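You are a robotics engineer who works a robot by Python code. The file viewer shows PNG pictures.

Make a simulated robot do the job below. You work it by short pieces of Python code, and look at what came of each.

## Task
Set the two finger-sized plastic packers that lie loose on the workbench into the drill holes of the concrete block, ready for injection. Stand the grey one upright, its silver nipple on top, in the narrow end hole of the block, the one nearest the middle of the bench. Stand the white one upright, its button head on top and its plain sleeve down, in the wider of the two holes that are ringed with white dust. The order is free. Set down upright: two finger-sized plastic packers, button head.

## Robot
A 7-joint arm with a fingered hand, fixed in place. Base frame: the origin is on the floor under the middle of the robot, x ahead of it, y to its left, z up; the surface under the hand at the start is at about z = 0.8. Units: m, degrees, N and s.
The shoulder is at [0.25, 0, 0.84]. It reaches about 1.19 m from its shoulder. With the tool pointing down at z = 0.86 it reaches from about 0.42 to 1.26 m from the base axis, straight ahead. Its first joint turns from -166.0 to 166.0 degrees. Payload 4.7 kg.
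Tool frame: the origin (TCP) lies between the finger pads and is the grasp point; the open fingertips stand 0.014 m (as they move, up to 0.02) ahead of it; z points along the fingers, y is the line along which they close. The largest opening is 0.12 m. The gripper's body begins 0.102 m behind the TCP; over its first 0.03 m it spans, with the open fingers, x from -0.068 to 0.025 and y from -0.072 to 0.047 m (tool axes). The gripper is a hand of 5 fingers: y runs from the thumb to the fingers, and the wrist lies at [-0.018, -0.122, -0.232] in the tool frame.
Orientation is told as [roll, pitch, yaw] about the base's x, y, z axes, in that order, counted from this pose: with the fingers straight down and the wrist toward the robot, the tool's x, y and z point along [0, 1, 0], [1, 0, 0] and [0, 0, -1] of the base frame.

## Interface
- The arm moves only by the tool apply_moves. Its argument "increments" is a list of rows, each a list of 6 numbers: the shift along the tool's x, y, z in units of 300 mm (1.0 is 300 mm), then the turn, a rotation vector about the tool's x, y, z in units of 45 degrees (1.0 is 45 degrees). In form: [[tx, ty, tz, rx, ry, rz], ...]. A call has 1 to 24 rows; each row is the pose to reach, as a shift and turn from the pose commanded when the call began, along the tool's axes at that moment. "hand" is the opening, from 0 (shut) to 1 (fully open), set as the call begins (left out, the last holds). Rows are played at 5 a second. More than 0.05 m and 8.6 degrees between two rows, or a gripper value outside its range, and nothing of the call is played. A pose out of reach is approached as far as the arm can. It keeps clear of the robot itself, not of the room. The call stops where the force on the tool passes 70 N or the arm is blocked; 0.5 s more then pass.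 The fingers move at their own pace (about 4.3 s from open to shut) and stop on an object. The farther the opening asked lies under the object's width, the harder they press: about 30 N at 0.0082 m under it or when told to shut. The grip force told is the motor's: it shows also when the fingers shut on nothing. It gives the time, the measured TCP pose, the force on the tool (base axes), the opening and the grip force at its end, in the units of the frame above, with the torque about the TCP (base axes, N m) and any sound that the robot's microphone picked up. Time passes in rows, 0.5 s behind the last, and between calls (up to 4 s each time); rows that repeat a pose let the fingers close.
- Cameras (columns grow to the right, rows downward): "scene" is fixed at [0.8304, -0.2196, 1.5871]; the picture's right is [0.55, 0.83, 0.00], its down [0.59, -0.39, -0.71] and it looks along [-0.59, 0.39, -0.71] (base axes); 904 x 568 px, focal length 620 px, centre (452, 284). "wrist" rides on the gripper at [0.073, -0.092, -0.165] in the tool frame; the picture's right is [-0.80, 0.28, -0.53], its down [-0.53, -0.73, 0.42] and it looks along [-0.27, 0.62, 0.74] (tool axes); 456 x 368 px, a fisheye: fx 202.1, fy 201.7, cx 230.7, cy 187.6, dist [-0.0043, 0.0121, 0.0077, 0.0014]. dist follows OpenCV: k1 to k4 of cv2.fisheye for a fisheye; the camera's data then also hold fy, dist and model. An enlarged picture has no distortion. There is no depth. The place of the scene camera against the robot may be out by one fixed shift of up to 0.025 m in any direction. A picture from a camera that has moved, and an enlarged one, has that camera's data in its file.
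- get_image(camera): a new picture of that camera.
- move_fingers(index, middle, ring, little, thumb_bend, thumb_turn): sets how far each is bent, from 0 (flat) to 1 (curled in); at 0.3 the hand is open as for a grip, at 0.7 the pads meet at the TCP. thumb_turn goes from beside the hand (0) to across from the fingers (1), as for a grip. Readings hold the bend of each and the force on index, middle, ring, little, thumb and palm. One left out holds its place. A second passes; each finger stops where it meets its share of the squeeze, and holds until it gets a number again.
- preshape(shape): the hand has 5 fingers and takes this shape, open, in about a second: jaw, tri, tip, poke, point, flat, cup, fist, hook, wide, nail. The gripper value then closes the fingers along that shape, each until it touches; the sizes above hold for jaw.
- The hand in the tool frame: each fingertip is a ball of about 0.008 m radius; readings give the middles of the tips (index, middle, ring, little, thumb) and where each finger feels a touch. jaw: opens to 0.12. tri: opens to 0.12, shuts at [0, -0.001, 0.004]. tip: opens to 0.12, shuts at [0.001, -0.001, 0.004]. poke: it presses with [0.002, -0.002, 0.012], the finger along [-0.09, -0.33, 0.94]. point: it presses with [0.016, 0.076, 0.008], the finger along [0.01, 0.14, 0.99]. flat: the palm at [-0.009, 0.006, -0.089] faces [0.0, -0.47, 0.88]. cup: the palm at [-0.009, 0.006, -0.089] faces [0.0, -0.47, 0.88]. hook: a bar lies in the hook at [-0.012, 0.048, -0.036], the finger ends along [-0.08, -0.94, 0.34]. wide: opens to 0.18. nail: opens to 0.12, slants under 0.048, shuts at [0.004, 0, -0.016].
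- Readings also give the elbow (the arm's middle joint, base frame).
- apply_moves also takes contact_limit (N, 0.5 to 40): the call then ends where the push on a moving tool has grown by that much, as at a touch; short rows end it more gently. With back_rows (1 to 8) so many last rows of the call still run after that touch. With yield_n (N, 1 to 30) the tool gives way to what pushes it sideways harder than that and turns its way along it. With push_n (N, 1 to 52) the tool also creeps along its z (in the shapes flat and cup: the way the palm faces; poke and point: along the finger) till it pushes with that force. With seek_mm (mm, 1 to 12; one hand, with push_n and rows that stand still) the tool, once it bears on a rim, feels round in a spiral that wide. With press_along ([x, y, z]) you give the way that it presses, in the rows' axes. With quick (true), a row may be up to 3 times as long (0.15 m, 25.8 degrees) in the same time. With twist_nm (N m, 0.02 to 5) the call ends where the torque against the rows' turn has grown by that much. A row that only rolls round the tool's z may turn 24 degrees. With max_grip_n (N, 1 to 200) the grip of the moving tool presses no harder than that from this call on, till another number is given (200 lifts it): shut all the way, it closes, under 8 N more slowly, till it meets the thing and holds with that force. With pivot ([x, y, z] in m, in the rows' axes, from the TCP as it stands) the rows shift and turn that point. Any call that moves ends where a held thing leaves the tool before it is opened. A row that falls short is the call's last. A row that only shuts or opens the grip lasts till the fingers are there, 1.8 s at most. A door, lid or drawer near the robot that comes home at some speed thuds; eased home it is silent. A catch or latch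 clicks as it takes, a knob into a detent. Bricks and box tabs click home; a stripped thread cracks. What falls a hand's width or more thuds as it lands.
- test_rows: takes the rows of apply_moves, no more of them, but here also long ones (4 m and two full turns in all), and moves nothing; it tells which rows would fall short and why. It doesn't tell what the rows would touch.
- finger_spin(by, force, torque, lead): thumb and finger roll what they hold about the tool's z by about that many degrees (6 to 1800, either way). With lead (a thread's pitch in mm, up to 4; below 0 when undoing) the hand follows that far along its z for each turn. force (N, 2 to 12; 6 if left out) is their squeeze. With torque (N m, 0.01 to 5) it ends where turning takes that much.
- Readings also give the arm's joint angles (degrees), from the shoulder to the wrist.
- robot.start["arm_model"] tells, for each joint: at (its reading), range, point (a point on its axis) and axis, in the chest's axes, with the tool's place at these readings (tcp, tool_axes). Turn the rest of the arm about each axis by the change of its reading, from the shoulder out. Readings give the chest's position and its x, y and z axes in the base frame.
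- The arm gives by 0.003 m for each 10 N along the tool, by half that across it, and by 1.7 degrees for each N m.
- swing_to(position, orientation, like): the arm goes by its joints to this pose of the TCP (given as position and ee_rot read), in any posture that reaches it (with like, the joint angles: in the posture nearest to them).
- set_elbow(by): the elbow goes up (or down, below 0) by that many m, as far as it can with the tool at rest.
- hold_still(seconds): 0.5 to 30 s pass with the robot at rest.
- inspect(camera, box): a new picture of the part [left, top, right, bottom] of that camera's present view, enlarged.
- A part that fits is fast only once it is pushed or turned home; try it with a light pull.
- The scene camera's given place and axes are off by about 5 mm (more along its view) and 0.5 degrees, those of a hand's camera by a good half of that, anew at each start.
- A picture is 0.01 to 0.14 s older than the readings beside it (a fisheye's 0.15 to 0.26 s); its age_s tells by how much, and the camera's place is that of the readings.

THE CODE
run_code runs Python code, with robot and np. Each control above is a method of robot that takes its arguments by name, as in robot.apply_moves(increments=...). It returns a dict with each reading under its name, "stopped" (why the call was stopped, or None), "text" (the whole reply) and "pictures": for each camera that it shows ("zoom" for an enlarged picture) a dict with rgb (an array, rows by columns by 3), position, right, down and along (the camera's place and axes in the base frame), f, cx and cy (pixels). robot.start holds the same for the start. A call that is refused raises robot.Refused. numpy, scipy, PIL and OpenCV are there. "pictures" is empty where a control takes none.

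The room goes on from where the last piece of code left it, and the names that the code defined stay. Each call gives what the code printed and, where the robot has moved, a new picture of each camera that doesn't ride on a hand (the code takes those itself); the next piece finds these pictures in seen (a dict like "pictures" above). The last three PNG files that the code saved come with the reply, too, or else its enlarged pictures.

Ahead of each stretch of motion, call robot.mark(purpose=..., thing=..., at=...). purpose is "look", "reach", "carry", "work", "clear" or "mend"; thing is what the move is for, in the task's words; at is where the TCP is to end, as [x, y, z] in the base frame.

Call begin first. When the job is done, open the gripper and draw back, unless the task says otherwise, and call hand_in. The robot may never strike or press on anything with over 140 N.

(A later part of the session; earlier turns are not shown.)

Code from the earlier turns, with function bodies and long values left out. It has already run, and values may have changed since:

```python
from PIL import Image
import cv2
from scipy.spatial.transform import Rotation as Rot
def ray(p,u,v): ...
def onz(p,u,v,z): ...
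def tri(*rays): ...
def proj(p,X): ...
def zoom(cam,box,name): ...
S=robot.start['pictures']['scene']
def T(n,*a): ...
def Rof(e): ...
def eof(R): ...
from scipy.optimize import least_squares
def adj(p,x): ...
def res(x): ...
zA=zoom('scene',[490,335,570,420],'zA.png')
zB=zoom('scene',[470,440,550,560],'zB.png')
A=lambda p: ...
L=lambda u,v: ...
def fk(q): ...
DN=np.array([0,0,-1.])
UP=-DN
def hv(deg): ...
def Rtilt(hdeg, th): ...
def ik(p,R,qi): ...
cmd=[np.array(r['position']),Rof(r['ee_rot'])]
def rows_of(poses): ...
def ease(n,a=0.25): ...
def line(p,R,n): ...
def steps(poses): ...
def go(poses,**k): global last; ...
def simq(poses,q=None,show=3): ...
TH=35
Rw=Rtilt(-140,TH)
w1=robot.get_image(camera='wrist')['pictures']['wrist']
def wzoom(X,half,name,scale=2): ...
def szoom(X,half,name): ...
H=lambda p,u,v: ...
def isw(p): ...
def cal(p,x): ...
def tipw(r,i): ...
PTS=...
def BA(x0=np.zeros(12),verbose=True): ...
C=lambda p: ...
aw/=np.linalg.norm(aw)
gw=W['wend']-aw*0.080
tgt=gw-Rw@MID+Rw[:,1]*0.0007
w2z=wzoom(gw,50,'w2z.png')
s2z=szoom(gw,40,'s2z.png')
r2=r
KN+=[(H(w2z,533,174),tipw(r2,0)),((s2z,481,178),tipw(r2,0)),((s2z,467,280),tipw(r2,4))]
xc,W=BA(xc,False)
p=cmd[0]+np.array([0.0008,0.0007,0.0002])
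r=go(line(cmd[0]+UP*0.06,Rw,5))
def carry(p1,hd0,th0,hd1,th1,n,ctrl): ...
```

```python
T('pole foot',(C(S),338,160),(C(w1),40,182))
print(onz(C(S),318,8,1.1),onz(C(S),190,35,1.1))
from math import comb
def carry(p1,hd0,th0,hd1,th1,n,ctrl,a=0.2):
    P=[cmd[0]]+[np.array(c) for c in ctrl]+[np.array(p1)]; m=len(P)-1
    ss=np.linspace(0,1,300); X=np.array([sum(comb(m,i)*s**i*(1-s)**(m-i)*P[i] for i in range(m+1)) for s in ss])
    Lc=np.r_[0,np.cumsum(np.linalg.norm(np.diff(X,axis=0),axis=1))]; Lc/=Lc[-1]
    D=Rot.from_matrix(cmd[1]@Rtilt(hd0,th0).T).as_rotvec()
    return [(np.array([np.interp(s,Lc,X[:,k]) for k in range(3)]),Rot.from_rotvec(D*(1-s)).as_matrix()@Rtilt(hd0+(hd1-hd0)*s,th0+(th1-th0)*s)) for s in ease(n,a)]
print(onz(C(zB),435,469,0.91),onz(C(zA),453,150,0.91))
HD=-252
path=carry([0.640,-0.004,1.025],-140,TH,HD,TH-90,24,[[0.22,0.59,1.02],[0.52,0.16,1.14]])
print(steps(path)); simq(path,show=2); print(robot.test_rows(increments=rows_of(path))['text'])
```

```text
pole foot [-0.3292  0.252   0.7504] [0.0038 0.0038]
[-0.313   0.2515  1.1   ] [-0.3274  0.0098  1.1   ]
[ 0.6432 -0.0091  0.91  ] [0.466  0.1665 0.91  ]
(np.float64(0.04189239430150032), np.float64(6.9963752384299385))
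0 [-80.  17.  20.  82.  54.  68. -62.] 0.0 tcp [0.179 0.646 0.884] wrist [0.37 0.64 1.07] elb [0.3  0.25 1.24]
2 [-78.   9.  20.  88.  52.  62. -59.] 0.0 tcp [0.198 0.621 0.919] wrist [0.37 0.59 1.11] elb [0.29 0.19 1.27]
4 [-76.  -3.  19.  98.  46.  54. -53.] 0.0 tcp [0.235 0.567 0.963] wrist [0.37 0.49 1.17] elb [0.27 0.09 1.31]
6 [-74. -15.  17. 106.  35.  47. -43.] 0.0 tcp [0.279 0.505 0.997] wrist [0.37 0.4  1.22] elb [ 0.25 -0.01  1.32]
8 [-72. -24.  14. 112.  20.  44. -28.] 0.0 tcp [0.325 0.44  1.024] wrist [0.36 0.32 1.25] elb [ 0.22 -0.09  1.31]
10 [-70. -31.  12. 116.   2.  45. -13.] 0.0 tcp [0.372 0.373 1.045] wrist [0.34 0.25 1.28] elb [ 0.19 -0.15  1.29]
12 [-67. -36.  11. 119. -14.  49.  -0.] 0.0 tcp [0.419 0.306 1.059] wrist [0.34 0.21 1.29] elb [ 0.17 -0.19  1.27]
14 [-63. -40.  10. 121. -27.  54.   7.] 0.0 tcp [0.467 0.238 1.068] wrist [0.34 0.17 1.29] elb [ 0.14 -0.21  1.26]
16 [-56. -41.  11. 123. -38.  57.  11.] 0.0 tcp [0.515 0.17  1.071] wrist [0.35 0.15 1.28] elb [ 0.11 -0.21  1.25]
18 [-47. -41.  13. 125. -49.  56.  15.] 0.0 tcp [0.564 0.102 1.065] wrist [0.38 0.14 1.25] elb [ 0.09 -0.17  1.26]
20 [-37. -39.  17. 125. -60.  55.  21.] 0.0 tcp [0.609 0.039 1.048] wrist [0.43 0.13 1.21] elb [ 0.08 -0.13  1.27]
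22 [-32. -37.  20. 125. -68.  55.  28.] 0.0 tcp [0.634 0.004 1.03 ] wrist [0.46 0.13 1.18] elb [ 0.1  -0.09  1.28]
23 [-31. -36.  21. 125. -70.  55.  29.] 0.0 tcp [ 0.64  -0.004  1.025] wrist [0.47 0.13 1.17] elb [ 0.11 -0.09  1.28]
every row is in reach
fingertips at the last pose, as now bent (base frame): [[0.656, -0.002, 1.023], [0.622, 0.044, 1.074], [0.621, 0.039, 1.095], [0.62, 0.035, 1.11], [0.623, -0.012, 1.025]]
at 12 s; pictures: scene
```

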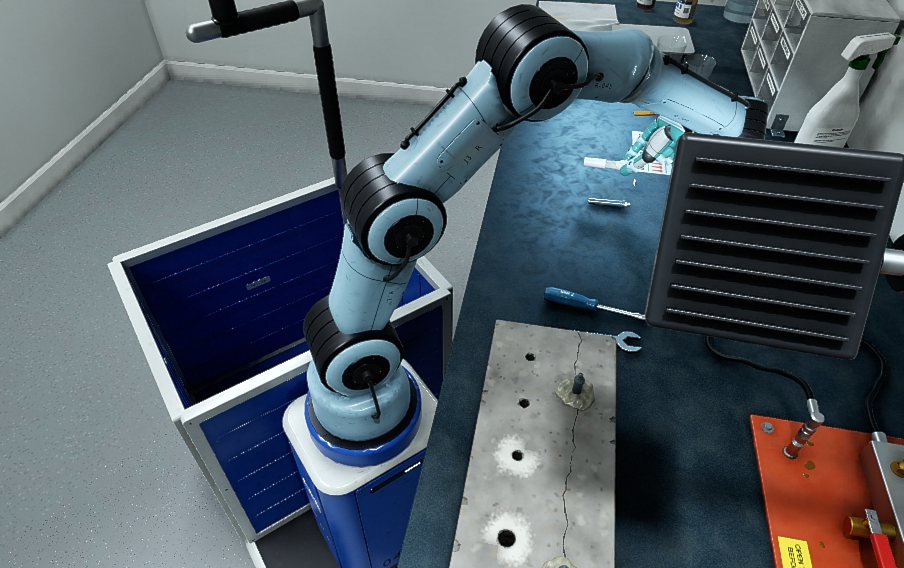

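```python
path=carry([0.643,-0.005,1.022],-140,TH,HD,TH-90,24,[[0.22,0.59,1.02],[0.52,0.18,1.13]])
r=go(path); r6=r
w6=robot.get_image(camera='wrist')['pictures']['wrist']; Image.fromarray(w6['rgb']).resize((912,736),Image.BICUBIC).save('w6.png')
w6z=wzoom([0.643,-0.008,0.965],62,'w6z.png'); s6z=szoom([0.643,-0.008,0.965],45,'s6z.png')
```

```text
t: 17.0
position: [0.6436, -0.0048, 1.0225]
ee_rot: [-55.0, -0.1, 18.0]
force: [0.4, 0.1, -0.7]
wrist_torque: [0.03, 0.02, -0.04]
gripper_width: 0.0148
grip_force: 5.1
shape: tip
bend: [0.64, 1.0, 1.0, 1.0, 0.63, 1.0]
finger forces: [5.6, 0.1, 0.0, 0.0, 4.8, 0.0]
fingertips: [[0.0008, 0.0146, 0.005], [-0.0102, -0.0033, -0.0698], [-0.0305, -0.0042, -0.0778], [-0.044, -0.0073, -0.084], [0.0006, -0.0199, 0.0027]]
touch: [[0.0003, 0.0087, 0.0062], -, -, -, [-0.0014, -0.0127, 0.0066]]
joint angles: [-30.2, -34.2, 18.4, 127.0, -71.1, 54.1, 30.5]

stopped: None | aim [ 0.643 -0.005  1.022] [-55.   0.  18.]
at 17 s; pictures: scene, w6.png, w6z.png, s6z.png
```

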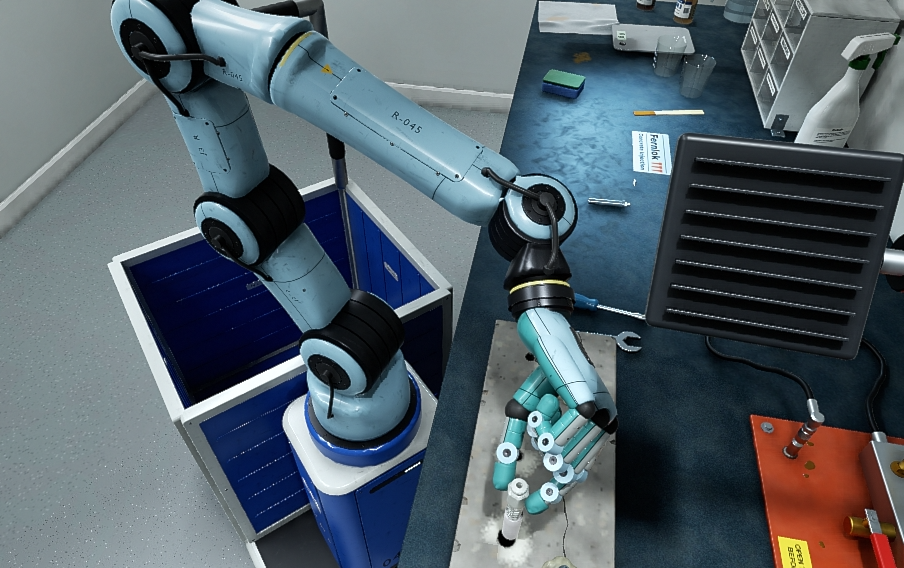

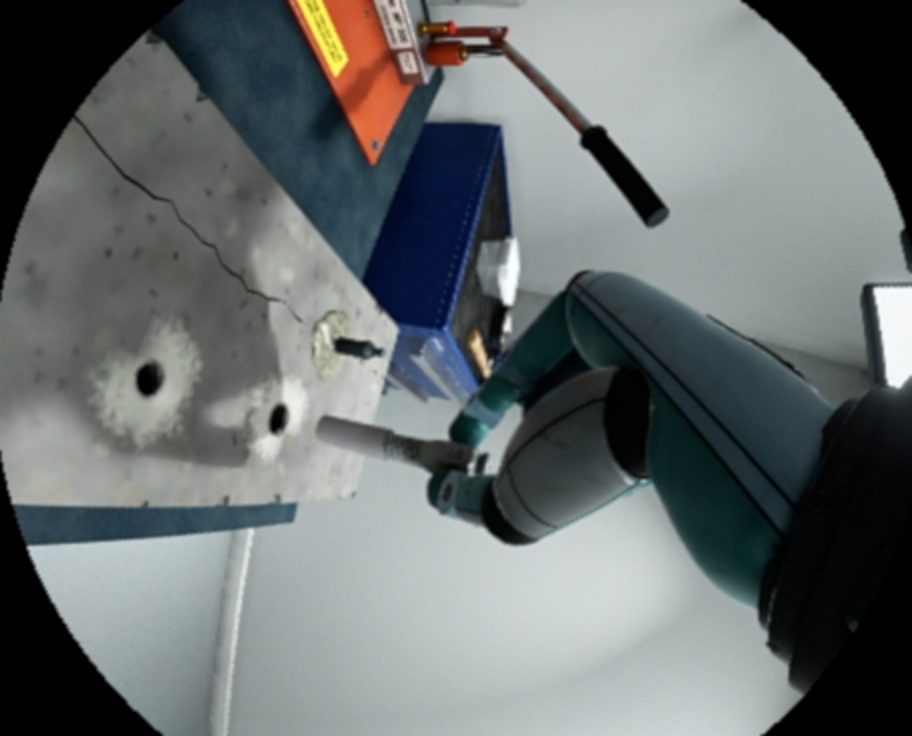

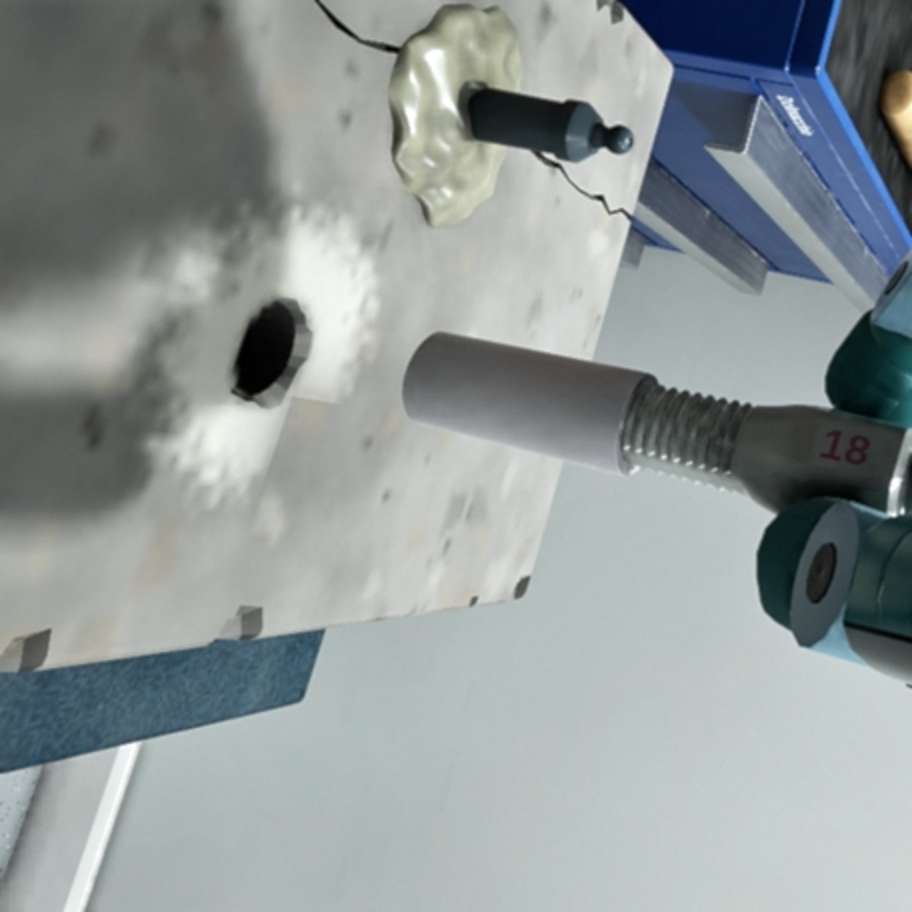

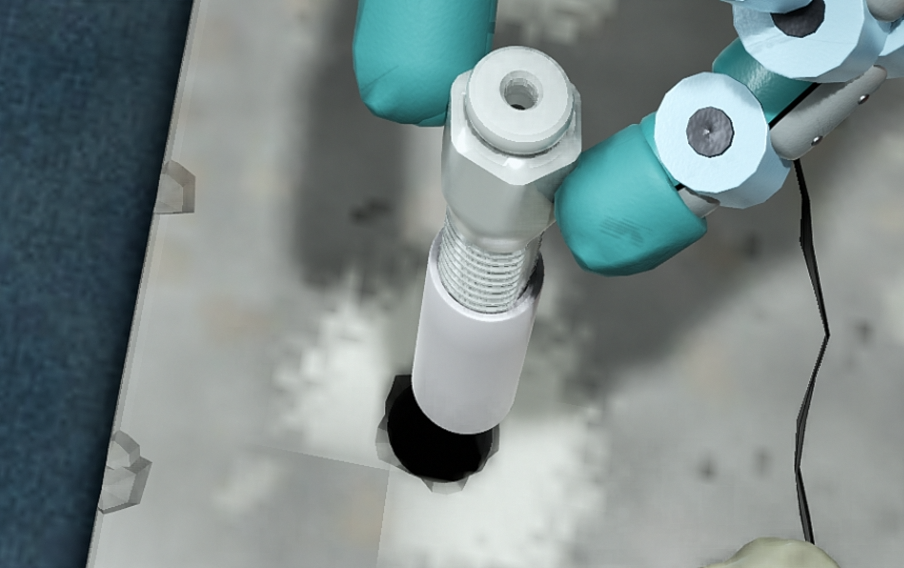

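```python
def ortho(p,c,half,n=450):
    g=np.linspace(-half,half,n); X=np.stack([c[0]+g[None,:]+0*g[:,None],c[1]-g[:,None]+0*g[None,:],np.full((n,n),c[2])],-1)-p['position']
    z=X@p['along']; u=p['cx']+p['f']*(X@p['right'])/z; v=p['cy']+p['f']*(X@p['down'])/z
    return cv2.remap(p['rgb'],u.astype('f4'),v.astype('f4'),cv2.INTER_CUBIC)
w6b=wzoom([0.635,0.025,0.91],65,'w6b.png')
w6h=wzoom([0.643,-0.008,0.935],38,'w6h.png')
w6p=wzoom([0.643,-0.008,0.995],48,'w6p.png')
c=[0.63,0.02,0.91]
Image.fromarray(np.hstack([ortho(C(zB),c,0.08,600),ortho(C(w6b),c,0.08,600)])).save('o.png')
T('h4',(C(zB),435,468),H(C(w6z),270,352))
```

```text
h4 [ 0.6422 -0.0094  0.9094] [0.0009 0.0009]
at 17 s; pictures: w6h.png, w6p.png, o.png
```

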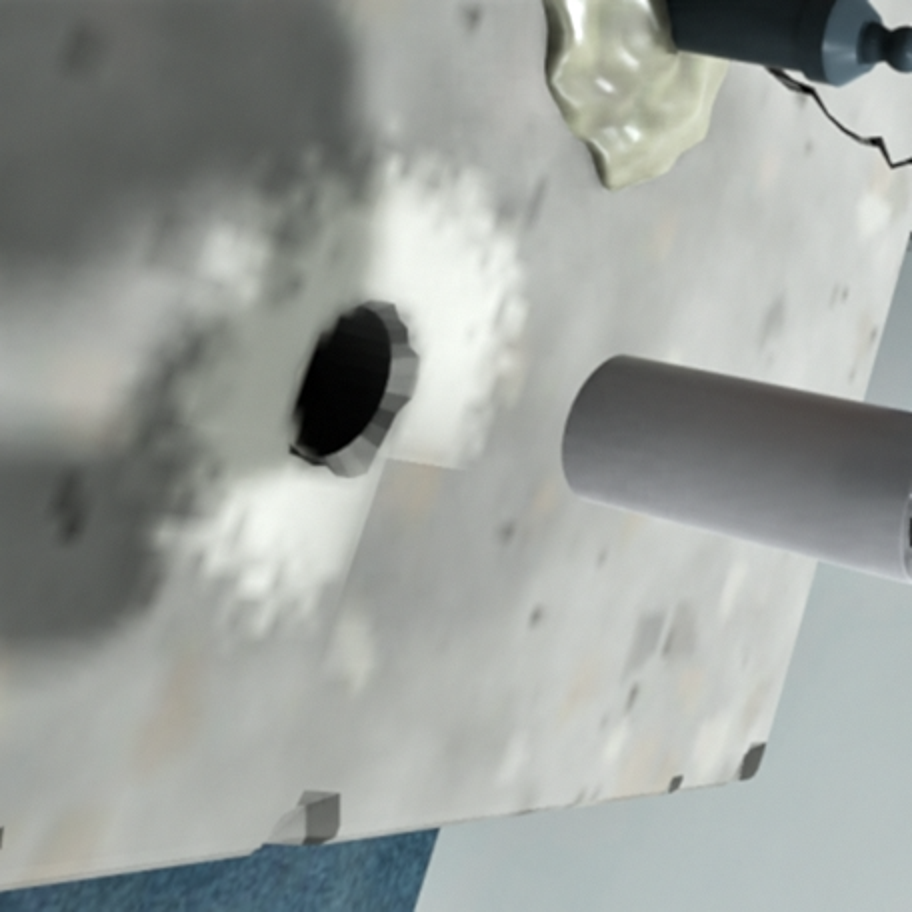

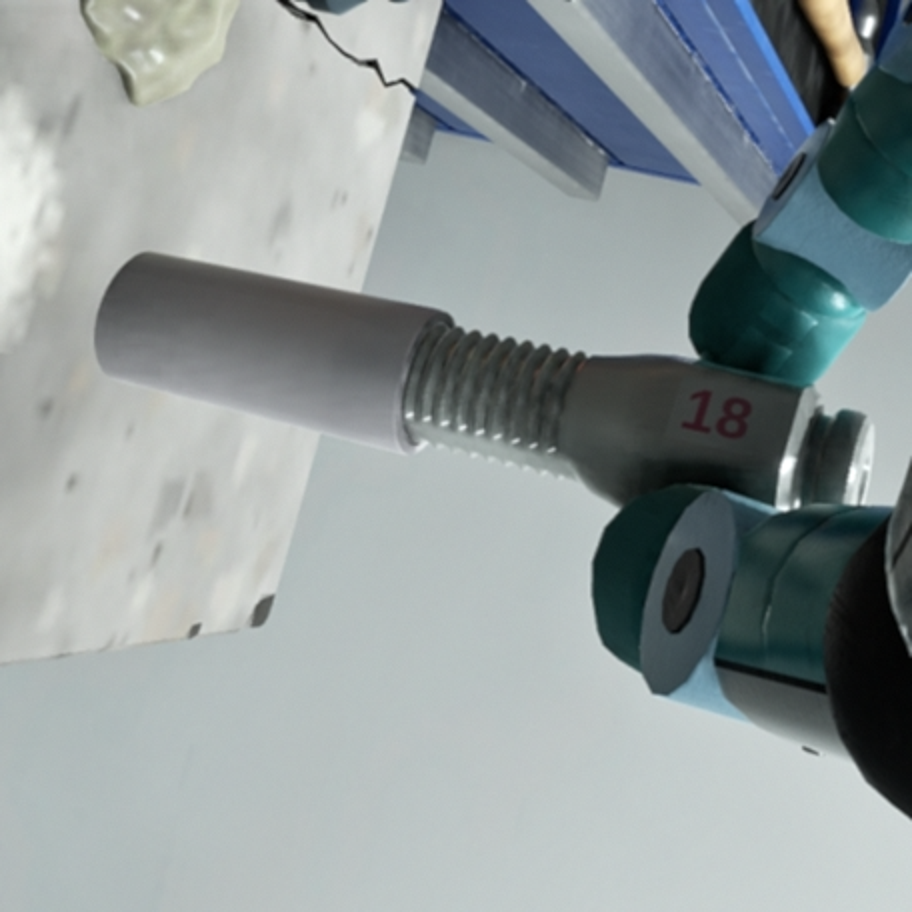

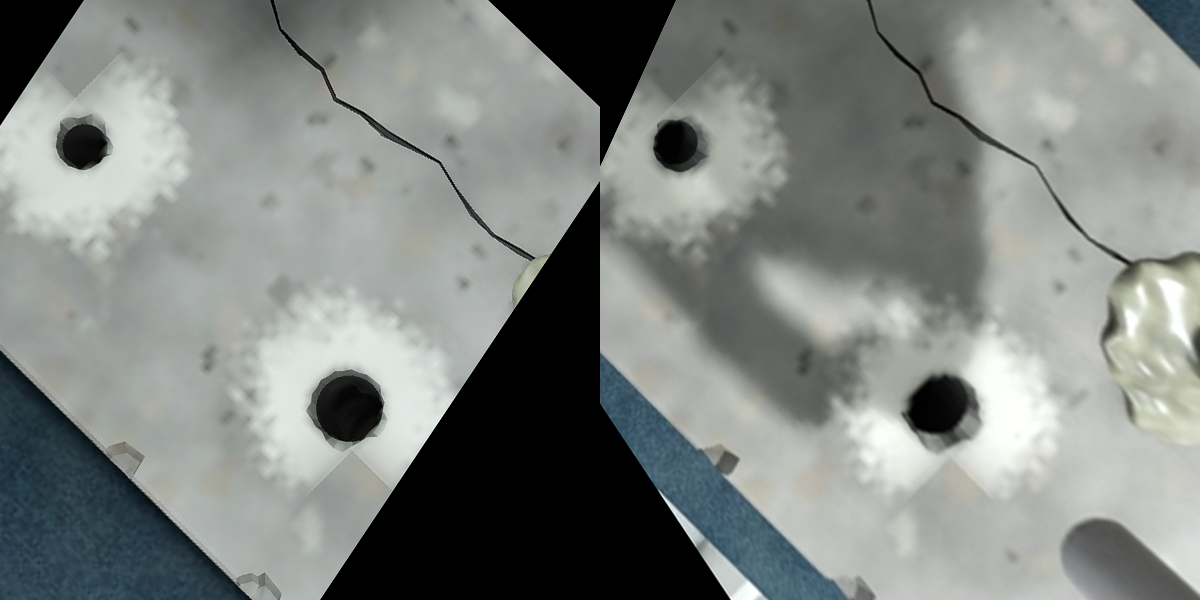

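```python
def o2w(c,half,n,u,v): return np.array([c[0]-half+2*half*u/(n-1),c[1]+half-2*half*v/(n-1),c[2]])
for i,(a,b) in enumerate([((335,99),(333,103)),((440,162),(436,165)),((464,284),(460,287)),((209,360),(204,363)),((132,23),(130,27))]):
    PTS['b%d'%i]=[(zB,*proj(C(zB),o2w(c,.08,600,*a))),(w6b,*proj(C(w6b),o2w(c,.08,600,*b)))]
PTS['dust']=[(s6z,389,470),H(w6h,387,458)]
KN+=[((s6z,608,207),tipw(r6,0)),((s6z,420,62),tipw(r6,4))]
xc,W=BA(xc)
def cylfit(side,arc,B0,a0,r0,extra=None):
    # side: silhouette points, arc: points on the rim of the lower end; returns lower end centre, axis (towards head), radius
    e1=np.cross(a0,[1,0.3,0.1]);e1/=np.linalg.norm(e1);e2=np.cross(a0,e1)
    def un(x):
        a=a0+x[3]*e1+x[4]*e2; return x[:3],a/np.linalg.norm(a),x[5]
    def f(x):
        B,a,rr=un(x); r=[]
        for s in side:
            o,d=ray(C(s[0]),*s[1:]); n=np.cross(a,d); n/=np.linalg.norm(n); r.append(abs((o-B)@n)-rr)
        for s in arc:
            o,d=ray(C(s[0]),*s[1:]); X=o+d*((B-o)@a)/(d@a); r.append((np.linalg.norm(X-B)-rr)*abs(d@a))
        for s in extra or []:
            o,d=ray(C(s[0]),*s[1:]); n=np.cross(a,d); n/=np.linalg.norm(n); r.append((o-B)@n)
        return np.array(r)*1000
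    s=least_squares(f,np.r_[B0,0,0,r0],x_scale=[.001,.001,.001,.02,.02,.001]); print(np.round(s.fun,2)); return un(s.x)
side=[H(w6p,160,253),H(w6p,436,310),H(w6p,116,375),H(w6p,404,450),(s6z,412,378),(s6z,428,258),(s6z,514,400),(s6z,543,280)]
arc=[H(w6h,562,450),H(w6h,572,405),H(w6h,597,368),H(w6h,568,483),(s6z,465,434),(s6z,430,420),(s6z,495,426)]
B,a,rr=cylfit(side,arc,[.643,-.008,.94],UP,.0085,[(s6z,520,90)]); print(B,a,rr)
top=T('btn top',(C(s6z),520,91),H(C(w6p),858,470))
print((top-B)/np.linalg.norm(top-B),np.linalg.norm(top-B))
mid=(tipw(r6,0)+tipw(r6,4))/2; print('mid',mid)
```

```text
[ 0.001   0.0071 -0.0131  0.0007 -0.0082 -0.0054 -0.0031  0.0015 -0.0013 -0.0017  0.0015  0.0038] 8.079668550810212
gball [0.2192 0.6309 0.8082] [0.0003 0.0003 0.0003 0.0004 0.0002]
gend [0.164  0.5747 0.8051] [0.0003 0.0002 0.0003 0.0002]
gcollar [0.2112 0.623  0.8078] [0.0001 0.0002 0.0004 0.0003]
wend [0.1127 0.5963 0.8079] [0.0003 0.0001 0.0003 0.0001]
wsl [0.145  0.623  0.8089] [0.0003 0.0005 0.0003 0.0003 0.001 ]
wbtn [0.1859 0.657  0.8097] [0.0003 0.0002 0.0001]
loose [0.1732 0.6947 0.8034] [0.0003 0.0003]
card [0.1344 0.7325 0.7996] [0. 0.]
card2 [0.0207 0.8437 0.8014] [0.0001 0.0001]
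stick [-0.0361  0.9075  0.7988] [0.0001 0.0001 0.0002]
stick2 [-0.0138  0.9573  0.7956] [0.0003 0.0003]
scaleT [-0.2983  1.1248  0.8202] [0.0007 0.0007]
blk [0.3828 0.1706 0.9067] [0.0002 0.0002]
h1 [0.4637 0.1667 0.9099] [0.0001 0.0001]
b0 [0.6378 0.0725 0.9114] [0.0001 0.0001]
b1 [0.6656 0.0558 0.9109] [0.0001 0.0001]
b2 [0.672  0.0233 0.9109] [0.0002 0.0002]
b3 [0.604  0.0032 0.9108] [0.0002 0.0002]
b4 [0.5839 0.0927 0.9116] [0.0001 0.0001]
dust [ 0.6421 -0.0211  0.9115] [0.0001 0.0001]
tip 0.0023
tip 0.0016
tip 0.0003
tip 0.0024
tip 0.001
tip 0.0017
tip 0.001
tip 0.0016
tip 0.0006
tip 0.0021
tip 0.0018
[-0.4   0.25 -0.45  0.21 -0.18  0.42 -0.1   0.33  0.08  0.1  -0.19 -0.07 -0.05  0.06 -0.04 -0.03]
[ 0.6456 -0.0106  0.9402] [ 0.023  -0.0148  0.9996] 0.008574804897743893
btn top [ 0.6448 -0.0078  1.0363] [0.0005 0.0005]
[-0.0087  0.0291  0.9995] 0.09618917982842144
mid [ 0.6419 -0.0082  1.0197]
at 17 s; pictures: none, as the robot has not moved
```

```python
from scipy.ndimage import map_coordinates, gaussian_filter
def bore_pts(p,c,r0,span=80):
    # far half of the bore's dark edge, as that camera sees it
    q=C(p); g=gaussian_filter(p['rgb'].astype(float).mean(2),0.8); v=np.array(c)-q['position']; h=np.degrees(np.arctan2(v[1],v[0])); out=[]
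    for an in np.linspace(h-span,h+span,17):
        rs=np.linspace(r0-0.003,r0+0.003,120); uv=np.array([proj(q,np.array(c)+hv(an)*t) for t in rs])
        I=np.log(map_coordinates(g,uv[:,::-1].T,order=1)+15); out.append((p,*uv[np.argmax(gaussian_filter(np.gradient(I),2))]))
    return out
def circfit(pts,c0,r0):
    def f(x):
        r=[]
        for s in pts:
            X=onz(C(s[0]),*s[1:],x[2]); r.append((np.linalg.norm(X-x[:3])-x[3])*1000)
        return r
    s=least_squares(f,np.r_[c0,r0],x_scale=.001,loss='soft_l1',f_scale=.2); print(s.x,np.round(np.abs(s.fun).mean(),2)); return s.x
def drawpts(p,pts,name,sc=2):
    im=cv2.resize(p['rgb'],None,fx=sc,fy=sc,interpolation=cv2.INTER_CUBIC)
    for s in pts:
        if s[0] is p: cv2.circle(im,(int(round((s[1]+.5)*sc)),int(round((s[2]+.5)*sc))),2,(255,0,0),-1)
    Image.fromarray(im).save(name)
c0=onz(C(zB),435,469,0.909); print(c0)
pts=bore_pts(zB,c0,.009,110)+bore_pts(w6h,c0,.009,75)
h4=circfit(pts,c0,.009); drawpts(zB,pts,'d1.png',1); drawpts(w6h,pts,'d2.png')
top=T('btn top',(C(s6z),520,91),H(C(w6p),866,472)); aW=(top-B)/np.linalg.norm(top-B); print(aW)
```

```text
[ 0.6406 -0.0094  0.909 ]
[ 0.6406 -0.0091  0.9087  0.0088] 0.26
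btn top [ 0.6451 -0.0082  1.0372] [0.0005 0.0005]
[-0.0053  0.0253  0.9997]
at 17 s; pictures: d1.png, d2.png
```

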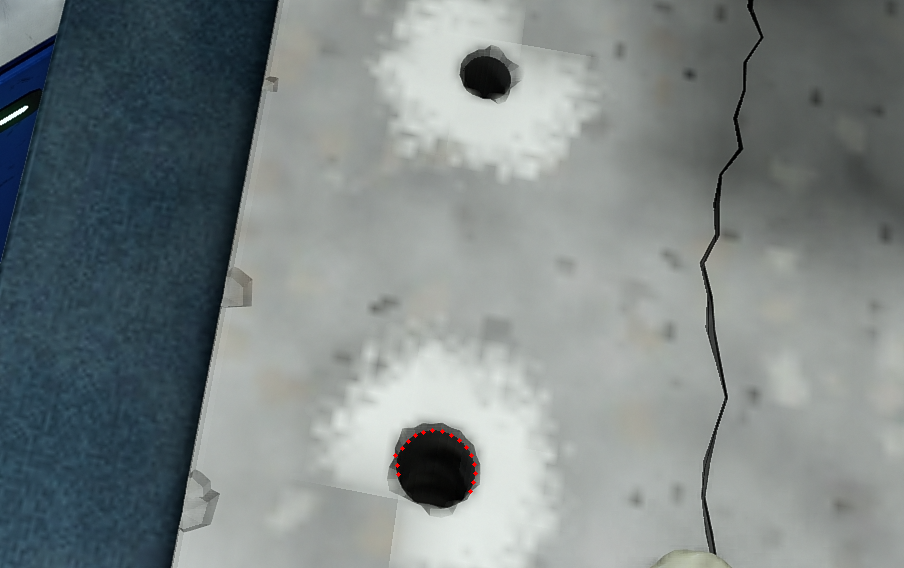

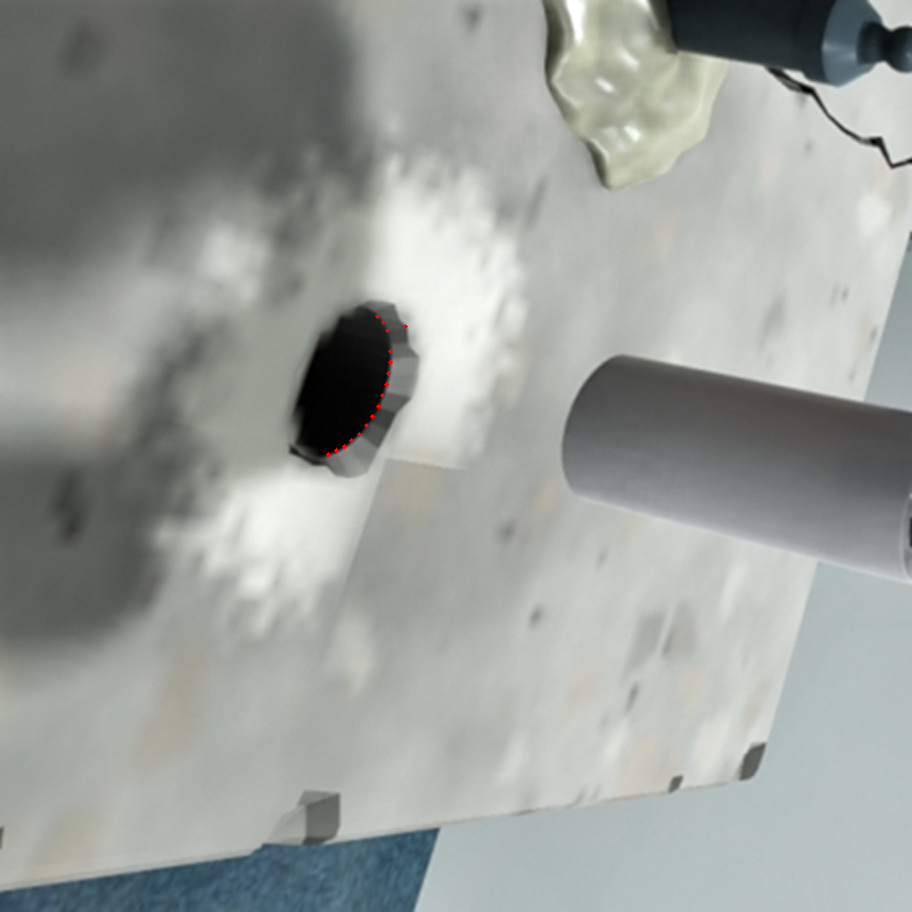

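```python
def aimtip(B,a,goal):
    a=np.array(a)/np.linalg.norm(a); D=Rot.from_rotvec(np.cross(a,UP)).as_matrix()
    return np.array(goal)+D@(cmd[0]-B),D@cmd[1]
p,R=aimtip(B,[-0.002,0.018,1],[h4[0],h4[1],0.915])
r=go(line(p,R,5)); r7=r
w7h=wzoom([0.641,-0.009,0.925],38,'w7h.png'); w7p=wzoom([0.641,-0.009,0.965],52,'w7p.png'); s7z=szoom([0.641,-0.009,0.955],40,'s7z.png')
```

```text
t: 18.5
position: [0.6389, -0.0032, 0.9987]
ee_rot: [-54.4, -0.3, 18.0]
force: [-0.1, -0.4, -0.5]
wrist_torque: [-0.02, 0.02, 0.0]
gripper_width: 0.0163
grip_force: 5.6
shape: tip
bend: [0.65, 1.0, 1.0, 1.0, 0.63, 1.0]
finger forces: [5.0, 0.0, 0.0, 0.0, 4.3, 0.0]
fingertips: [[0.0008, 0.0146, 0.005], [-0.0102, -0.0033, -0.0698], [-0.0297, -0.0049, -0.077], [-0.044, -0.0069, -0.083], [0.0026, -0.0189, 0.0033]]
touch: [[0.0015, 0.0084, 0.0052], -, -, -, [0.0003, -0.0122, 0.006]]
joint angles: [-30.7, -35.0, 20.2, 128.9, -72.6, 53.4, 34.3]

stopped: None | aim [ 0.6382 -0.0049  0.9969] [-53.9839  -0.2097  17.9981]
at 19 s; pictures: scene, w7h.png, w7p.png, s7z.png
```

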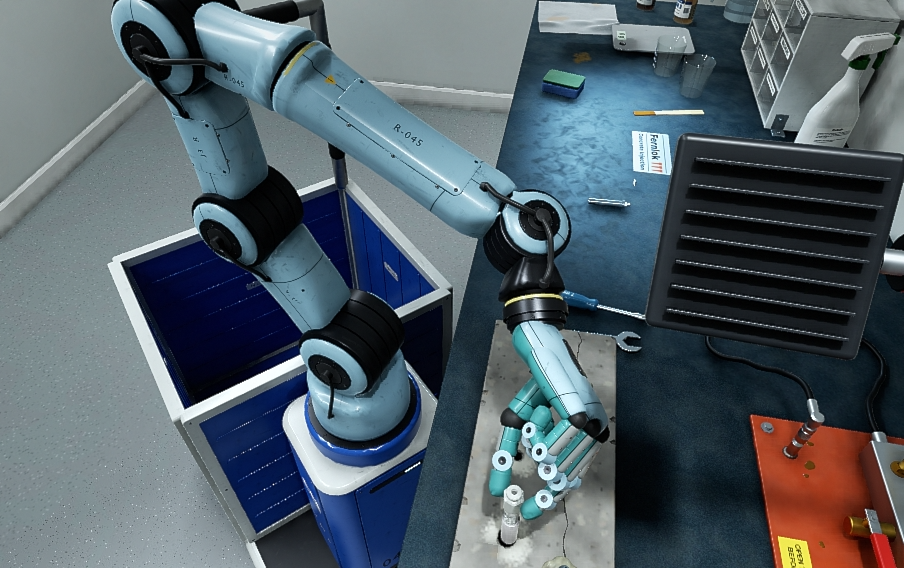

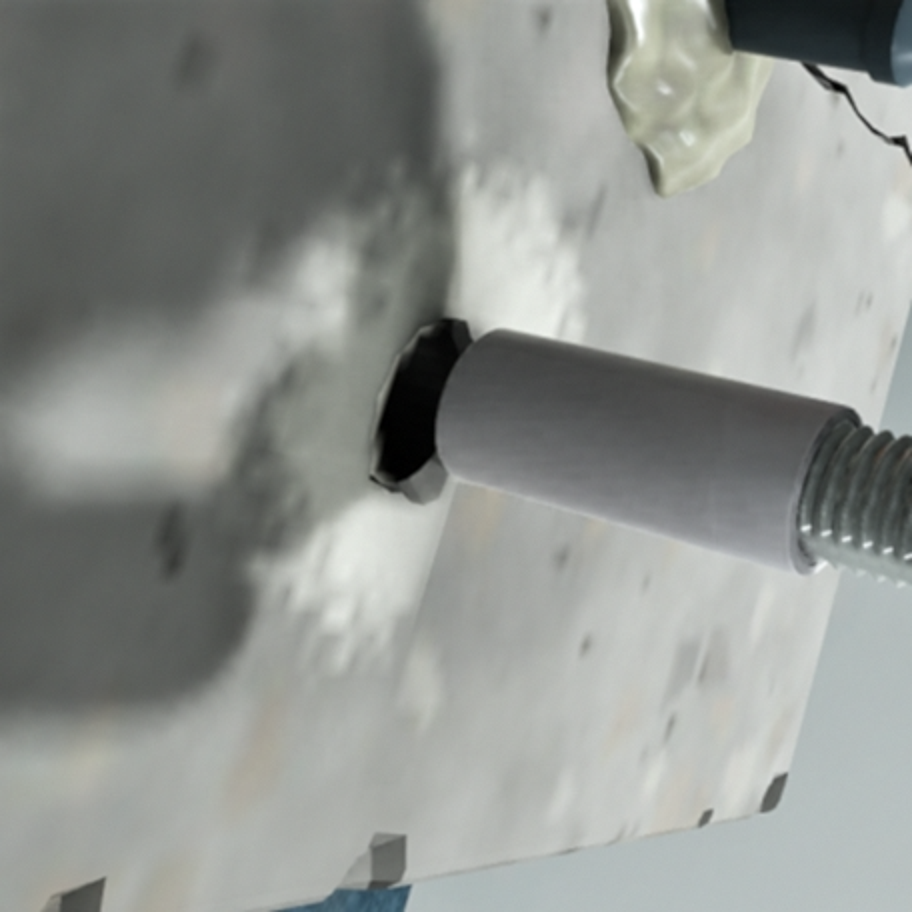

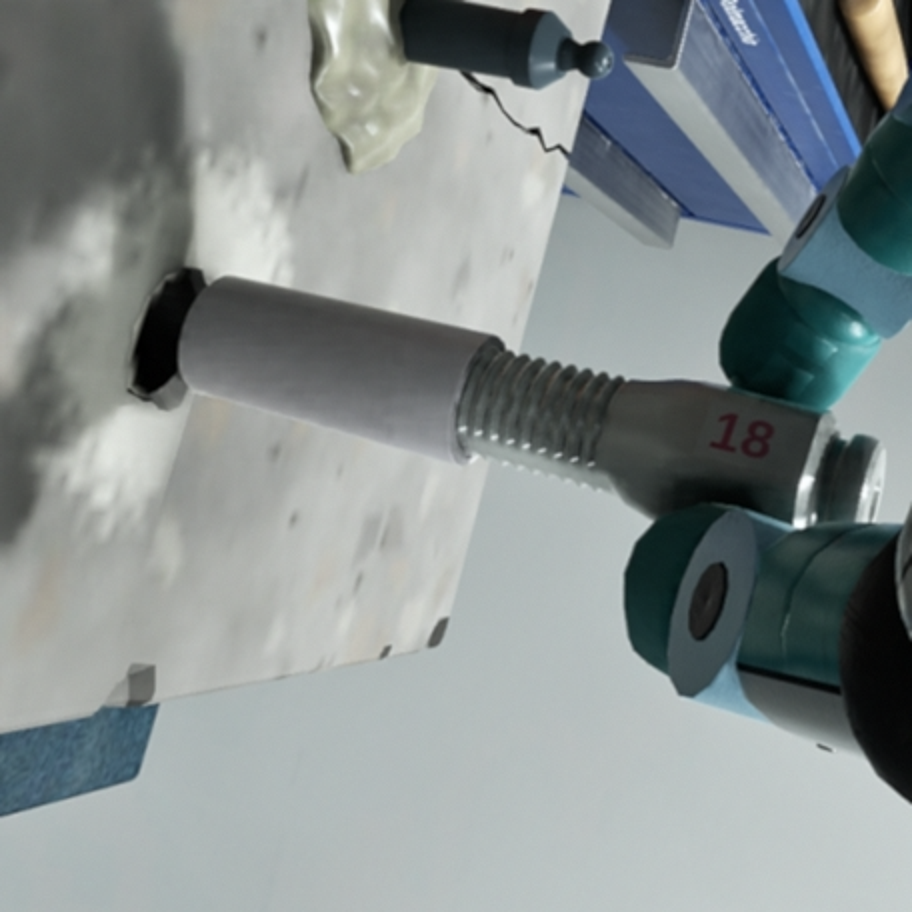

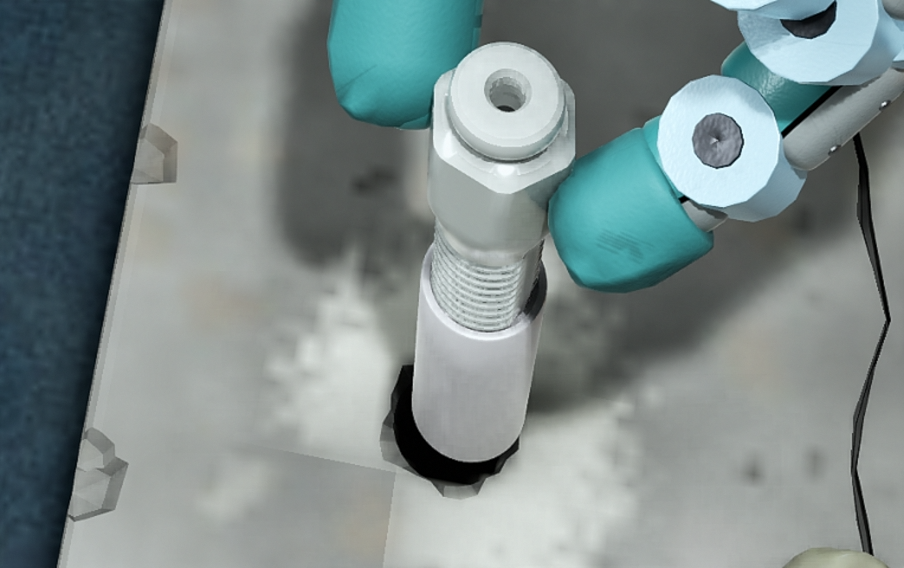

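```python
side=[H(w7h,515,332),H(w7h,470,483),(s7z,412,405),(s7z,525,420)]
arc=[H(w7h,436,425),H(w7h,446,382),H(w7h,472,343),H(w7h,442,464),(s7z,470,462),(s7z,432,447),(s7z,505,451)]
B,a,rr=cylfit(side,arc,[.641,-.009,.916],UP,.0083,[(s7z,507,91),H(w7p,877,492),H(w7p,485,400)]); print(B,a,rr)
top=T('btn top',(C(s7z),507,91),H(C(w7p),878,492)); print((top-B)/np.linalg.norm(top-B),np.linalg.norm(top-B))
print(proj(C(w7h),W['dust'])*2,proj(C(w7h),W['b2'])*2,proj(C(w7h),W['b3'])*2)
ring=[h4[:3]+hv(t)*0.009 for t in range(0,360,15)]
drawpts(w7h,[(w7h,*proj(C(w7h),X)) for X in ring],'d1.png'); drawpts(s7z,[(s7z,*proj(C(s7z),X)) for X in ring],'d2.png',1)
```

```text
[-0.74  0.62 -0.73  0.72  0.1  -0.03 -0.24  0.25  0.04 -0.3   0.34 -0.07  0.19 -0.5 ]
[ 0.6418 -0.0086  0.9179] [-0.0479  0.0279  0.9985] 0.008446618711180909
btn top [ 0.6393 -0.0079  1.0145] [0.0001 0.0001]
[-0.0259  0.0081  0.9996] 0.0966173814664353
[453.44   471.5167] [540.7948   7.2065] [166.3402 530.8555]
at 19 s; pictures: d1.png, d2.png
```

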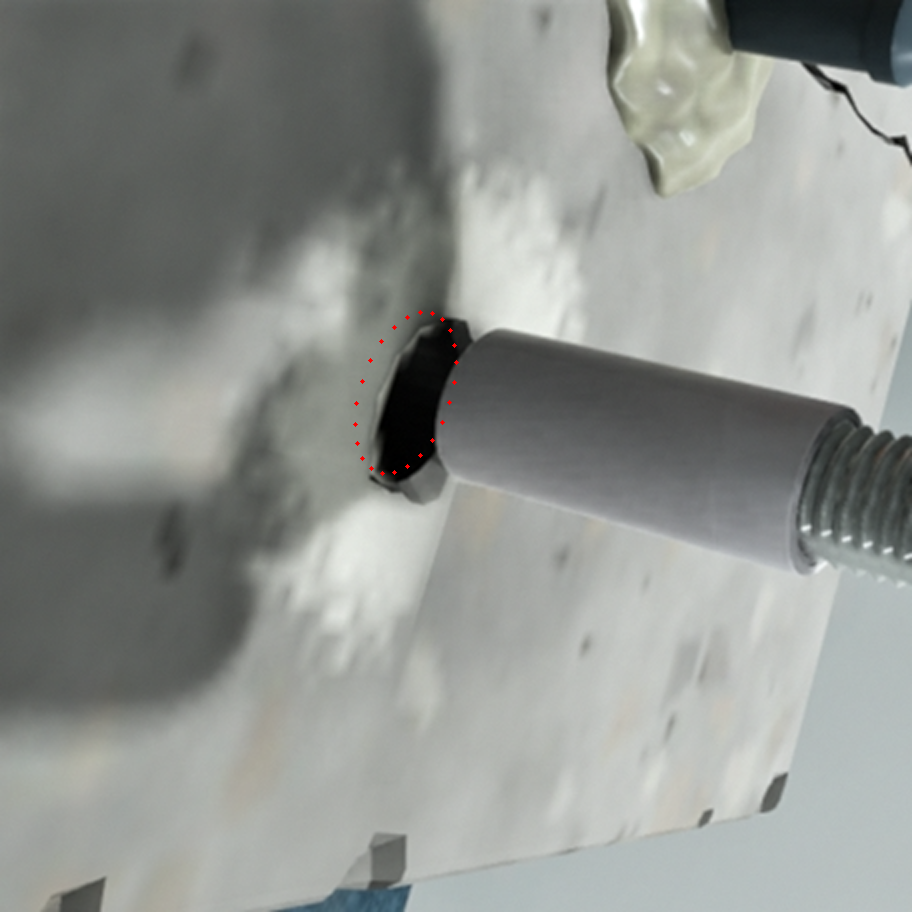

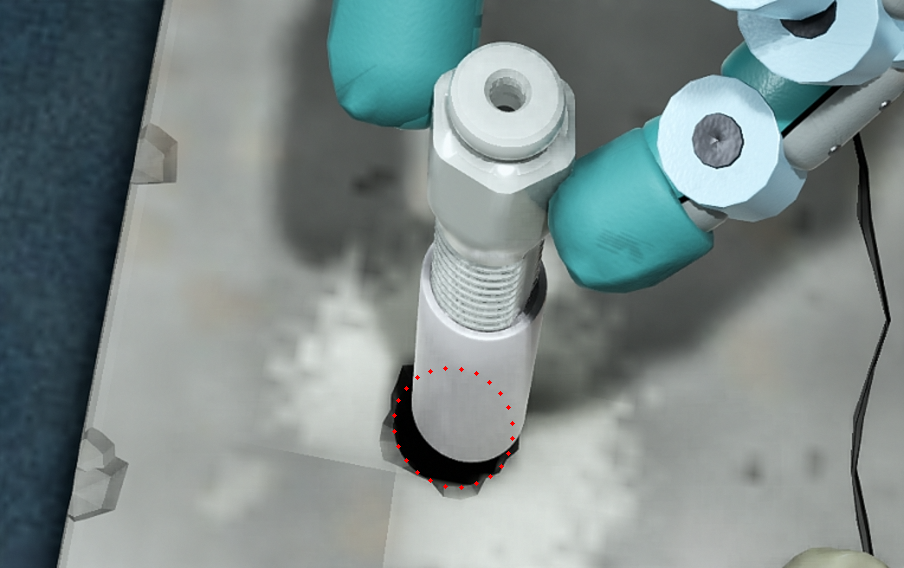

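```python
B=np.array([0.6422,-0.0081,0.9175])
p,R=aimtip(B,[-0.018,0.005,1],[h4[0],h4[1],0.9135])
path=line(p,R,2)+[(p+DN*d,R) for d in (0.002,0.005,0.008,0.012,0.016)]
r=go(path,contact_limit=3); r8=r
w8p=wzoom([0.641,-0.009,0.95],52,'w8p.png'); s8z=szoom([0.641,-0.009,0.945],40,'s8z.png')
```

```text
t: 20.4
position: [0.6381, -0.0064, 0.9801]
ee_rot: [-53.6, 0.3, 18.0]
force: [-0.1, 0.9, 1.5]
wrist_torque: [-0.01, -0.02, -0.02]
gripper_width: 0.0165
grip_force: 4.8
shape: tip
bend: [0.64, 1.0, 1.0, 1.0, 0.63, 1.0]
finger forces: [5.5, 0.0, 0.1, 0.0, 4.4, 0.0]
fingertips: [[0.0002, 0.0158, 0.005], [-0.0098, -0.0032, -0.0686], [-0.0297, -0.0049, -0.077], [-0.044, -0.0069, -0.083], [0.0005, -0.0189, 0.0032]]
touch: [[0.0009, 0.0085, 0.0058], -, -, -, [-0.0004, -0.0126, 0.0063]]
joint angles: [-29.7, -35.0, 21.5, 129.9, -73.3, 51.6, 36.0]

stopped: None | aim [ 0.638  -0.0063  0.977 ] [-53.3929   0.6825  18.0006]
at 20 s; pictures: scene, w8p.png, s8z.png
```

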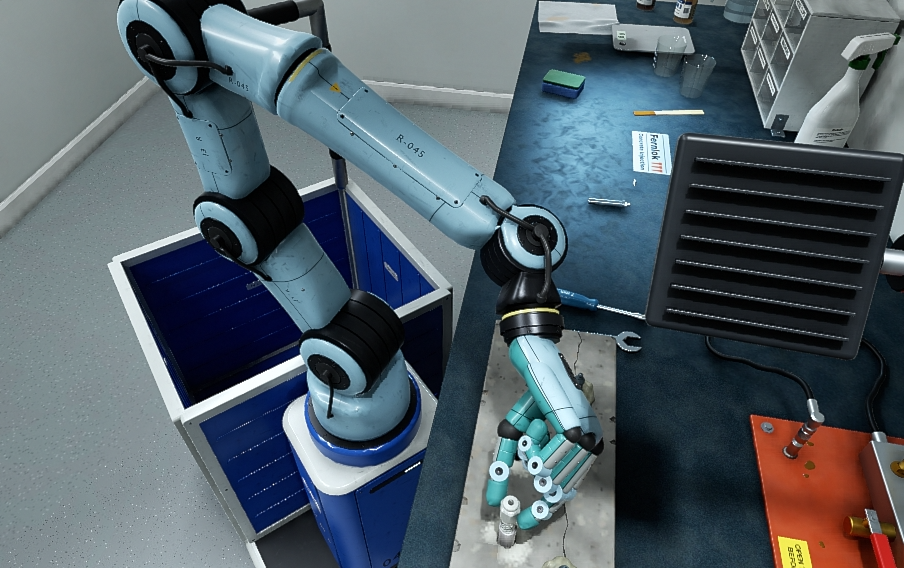

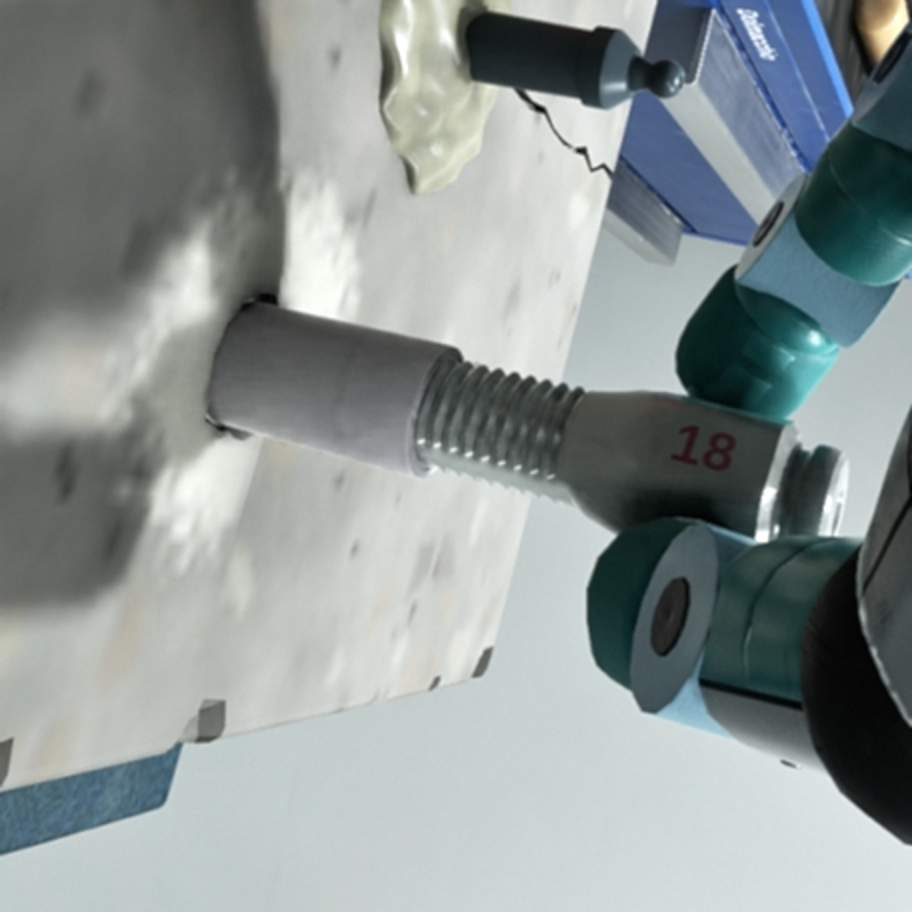

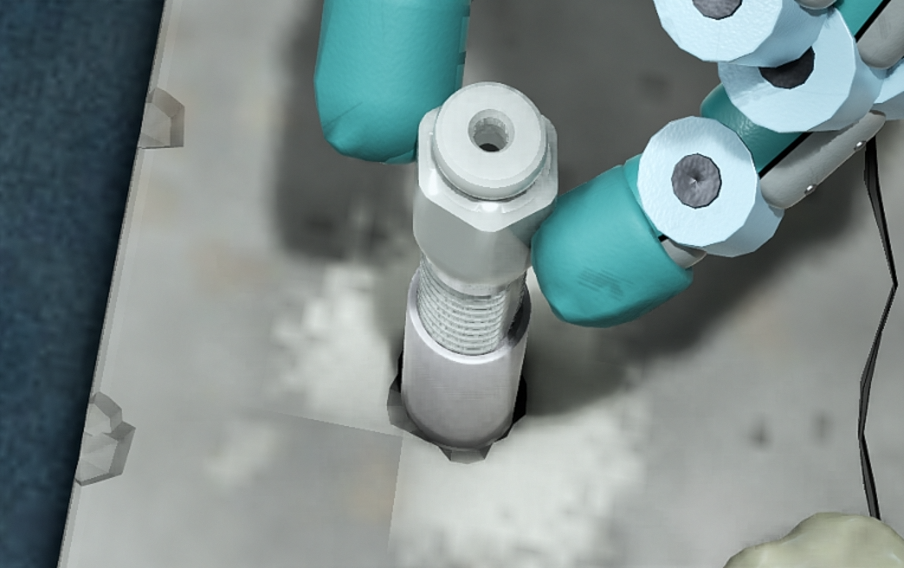

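```python
top=T('btn top',(C(s8z),491,131),H(C(w8p),840,505))
d=np.clip(np.r_[h4[:2]-top[:2],0]*0.7,-0.0012,0.0012); print(d)
p=cmd[0]+d
r=go([(p+DN*s,R) for s in np.arange(0.003,0.0371,0.0034)],contact_limit=4); r9=r
w9p=wzoom([0.641,-0.009,0.94],52,'w9p.png'); s9z=szoom([0.641,-0.009,0.945],40,'s9z.png')
```

```text
btn top [ 0.6393 -0.0102  0.9949] [0.0001 0.0001]
[0.0009 0.0008 0.    ]
t: 23.2
position: [0.6391, -0.0039, 0.9479]
ee_rot: [-53.6, 0.4, 18.1]
force: [0.6, 0.6, 2.7]
wrist_torque: [-0.02, -0.06, -0.01]
gripper_width: 0.0162
grip_force: 11.9
shape: tip
bend: [0.65, 1.0, 1.0, 1.0, 0.63, 1.0]
finger forces: [11.2, 0.1, 0.0, 0.1, 9.6, 0.0]
fingertips: [[0.0011, 0.0148, 0.005], [-0.01, -0.0031, -0.0696], [-0.0298, -0.0056, -0.0784], [-0.044, -0.0069, -0.083], [0.0001, -0.018, 0.0033]]
touch: [[0.001, 0.0092, 0.0057], -, -, -, [-0.0021, -0.0114, 0.005]]
joint angles: [-29.8, -34.8, 24.7, 131.0, -76.8, 50.5, 41.7]

stopped: stopped in row 11: the force on the tool changed by as much as was asked; the commanded pose now lies on the row's line, as far along as the tool got | aim [ 0.6389 -0.0055  0.94  ] [-53.3929   0.6825  18.0006]
at 23 s; pictures: scene, w9p.png, s9z.png
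```

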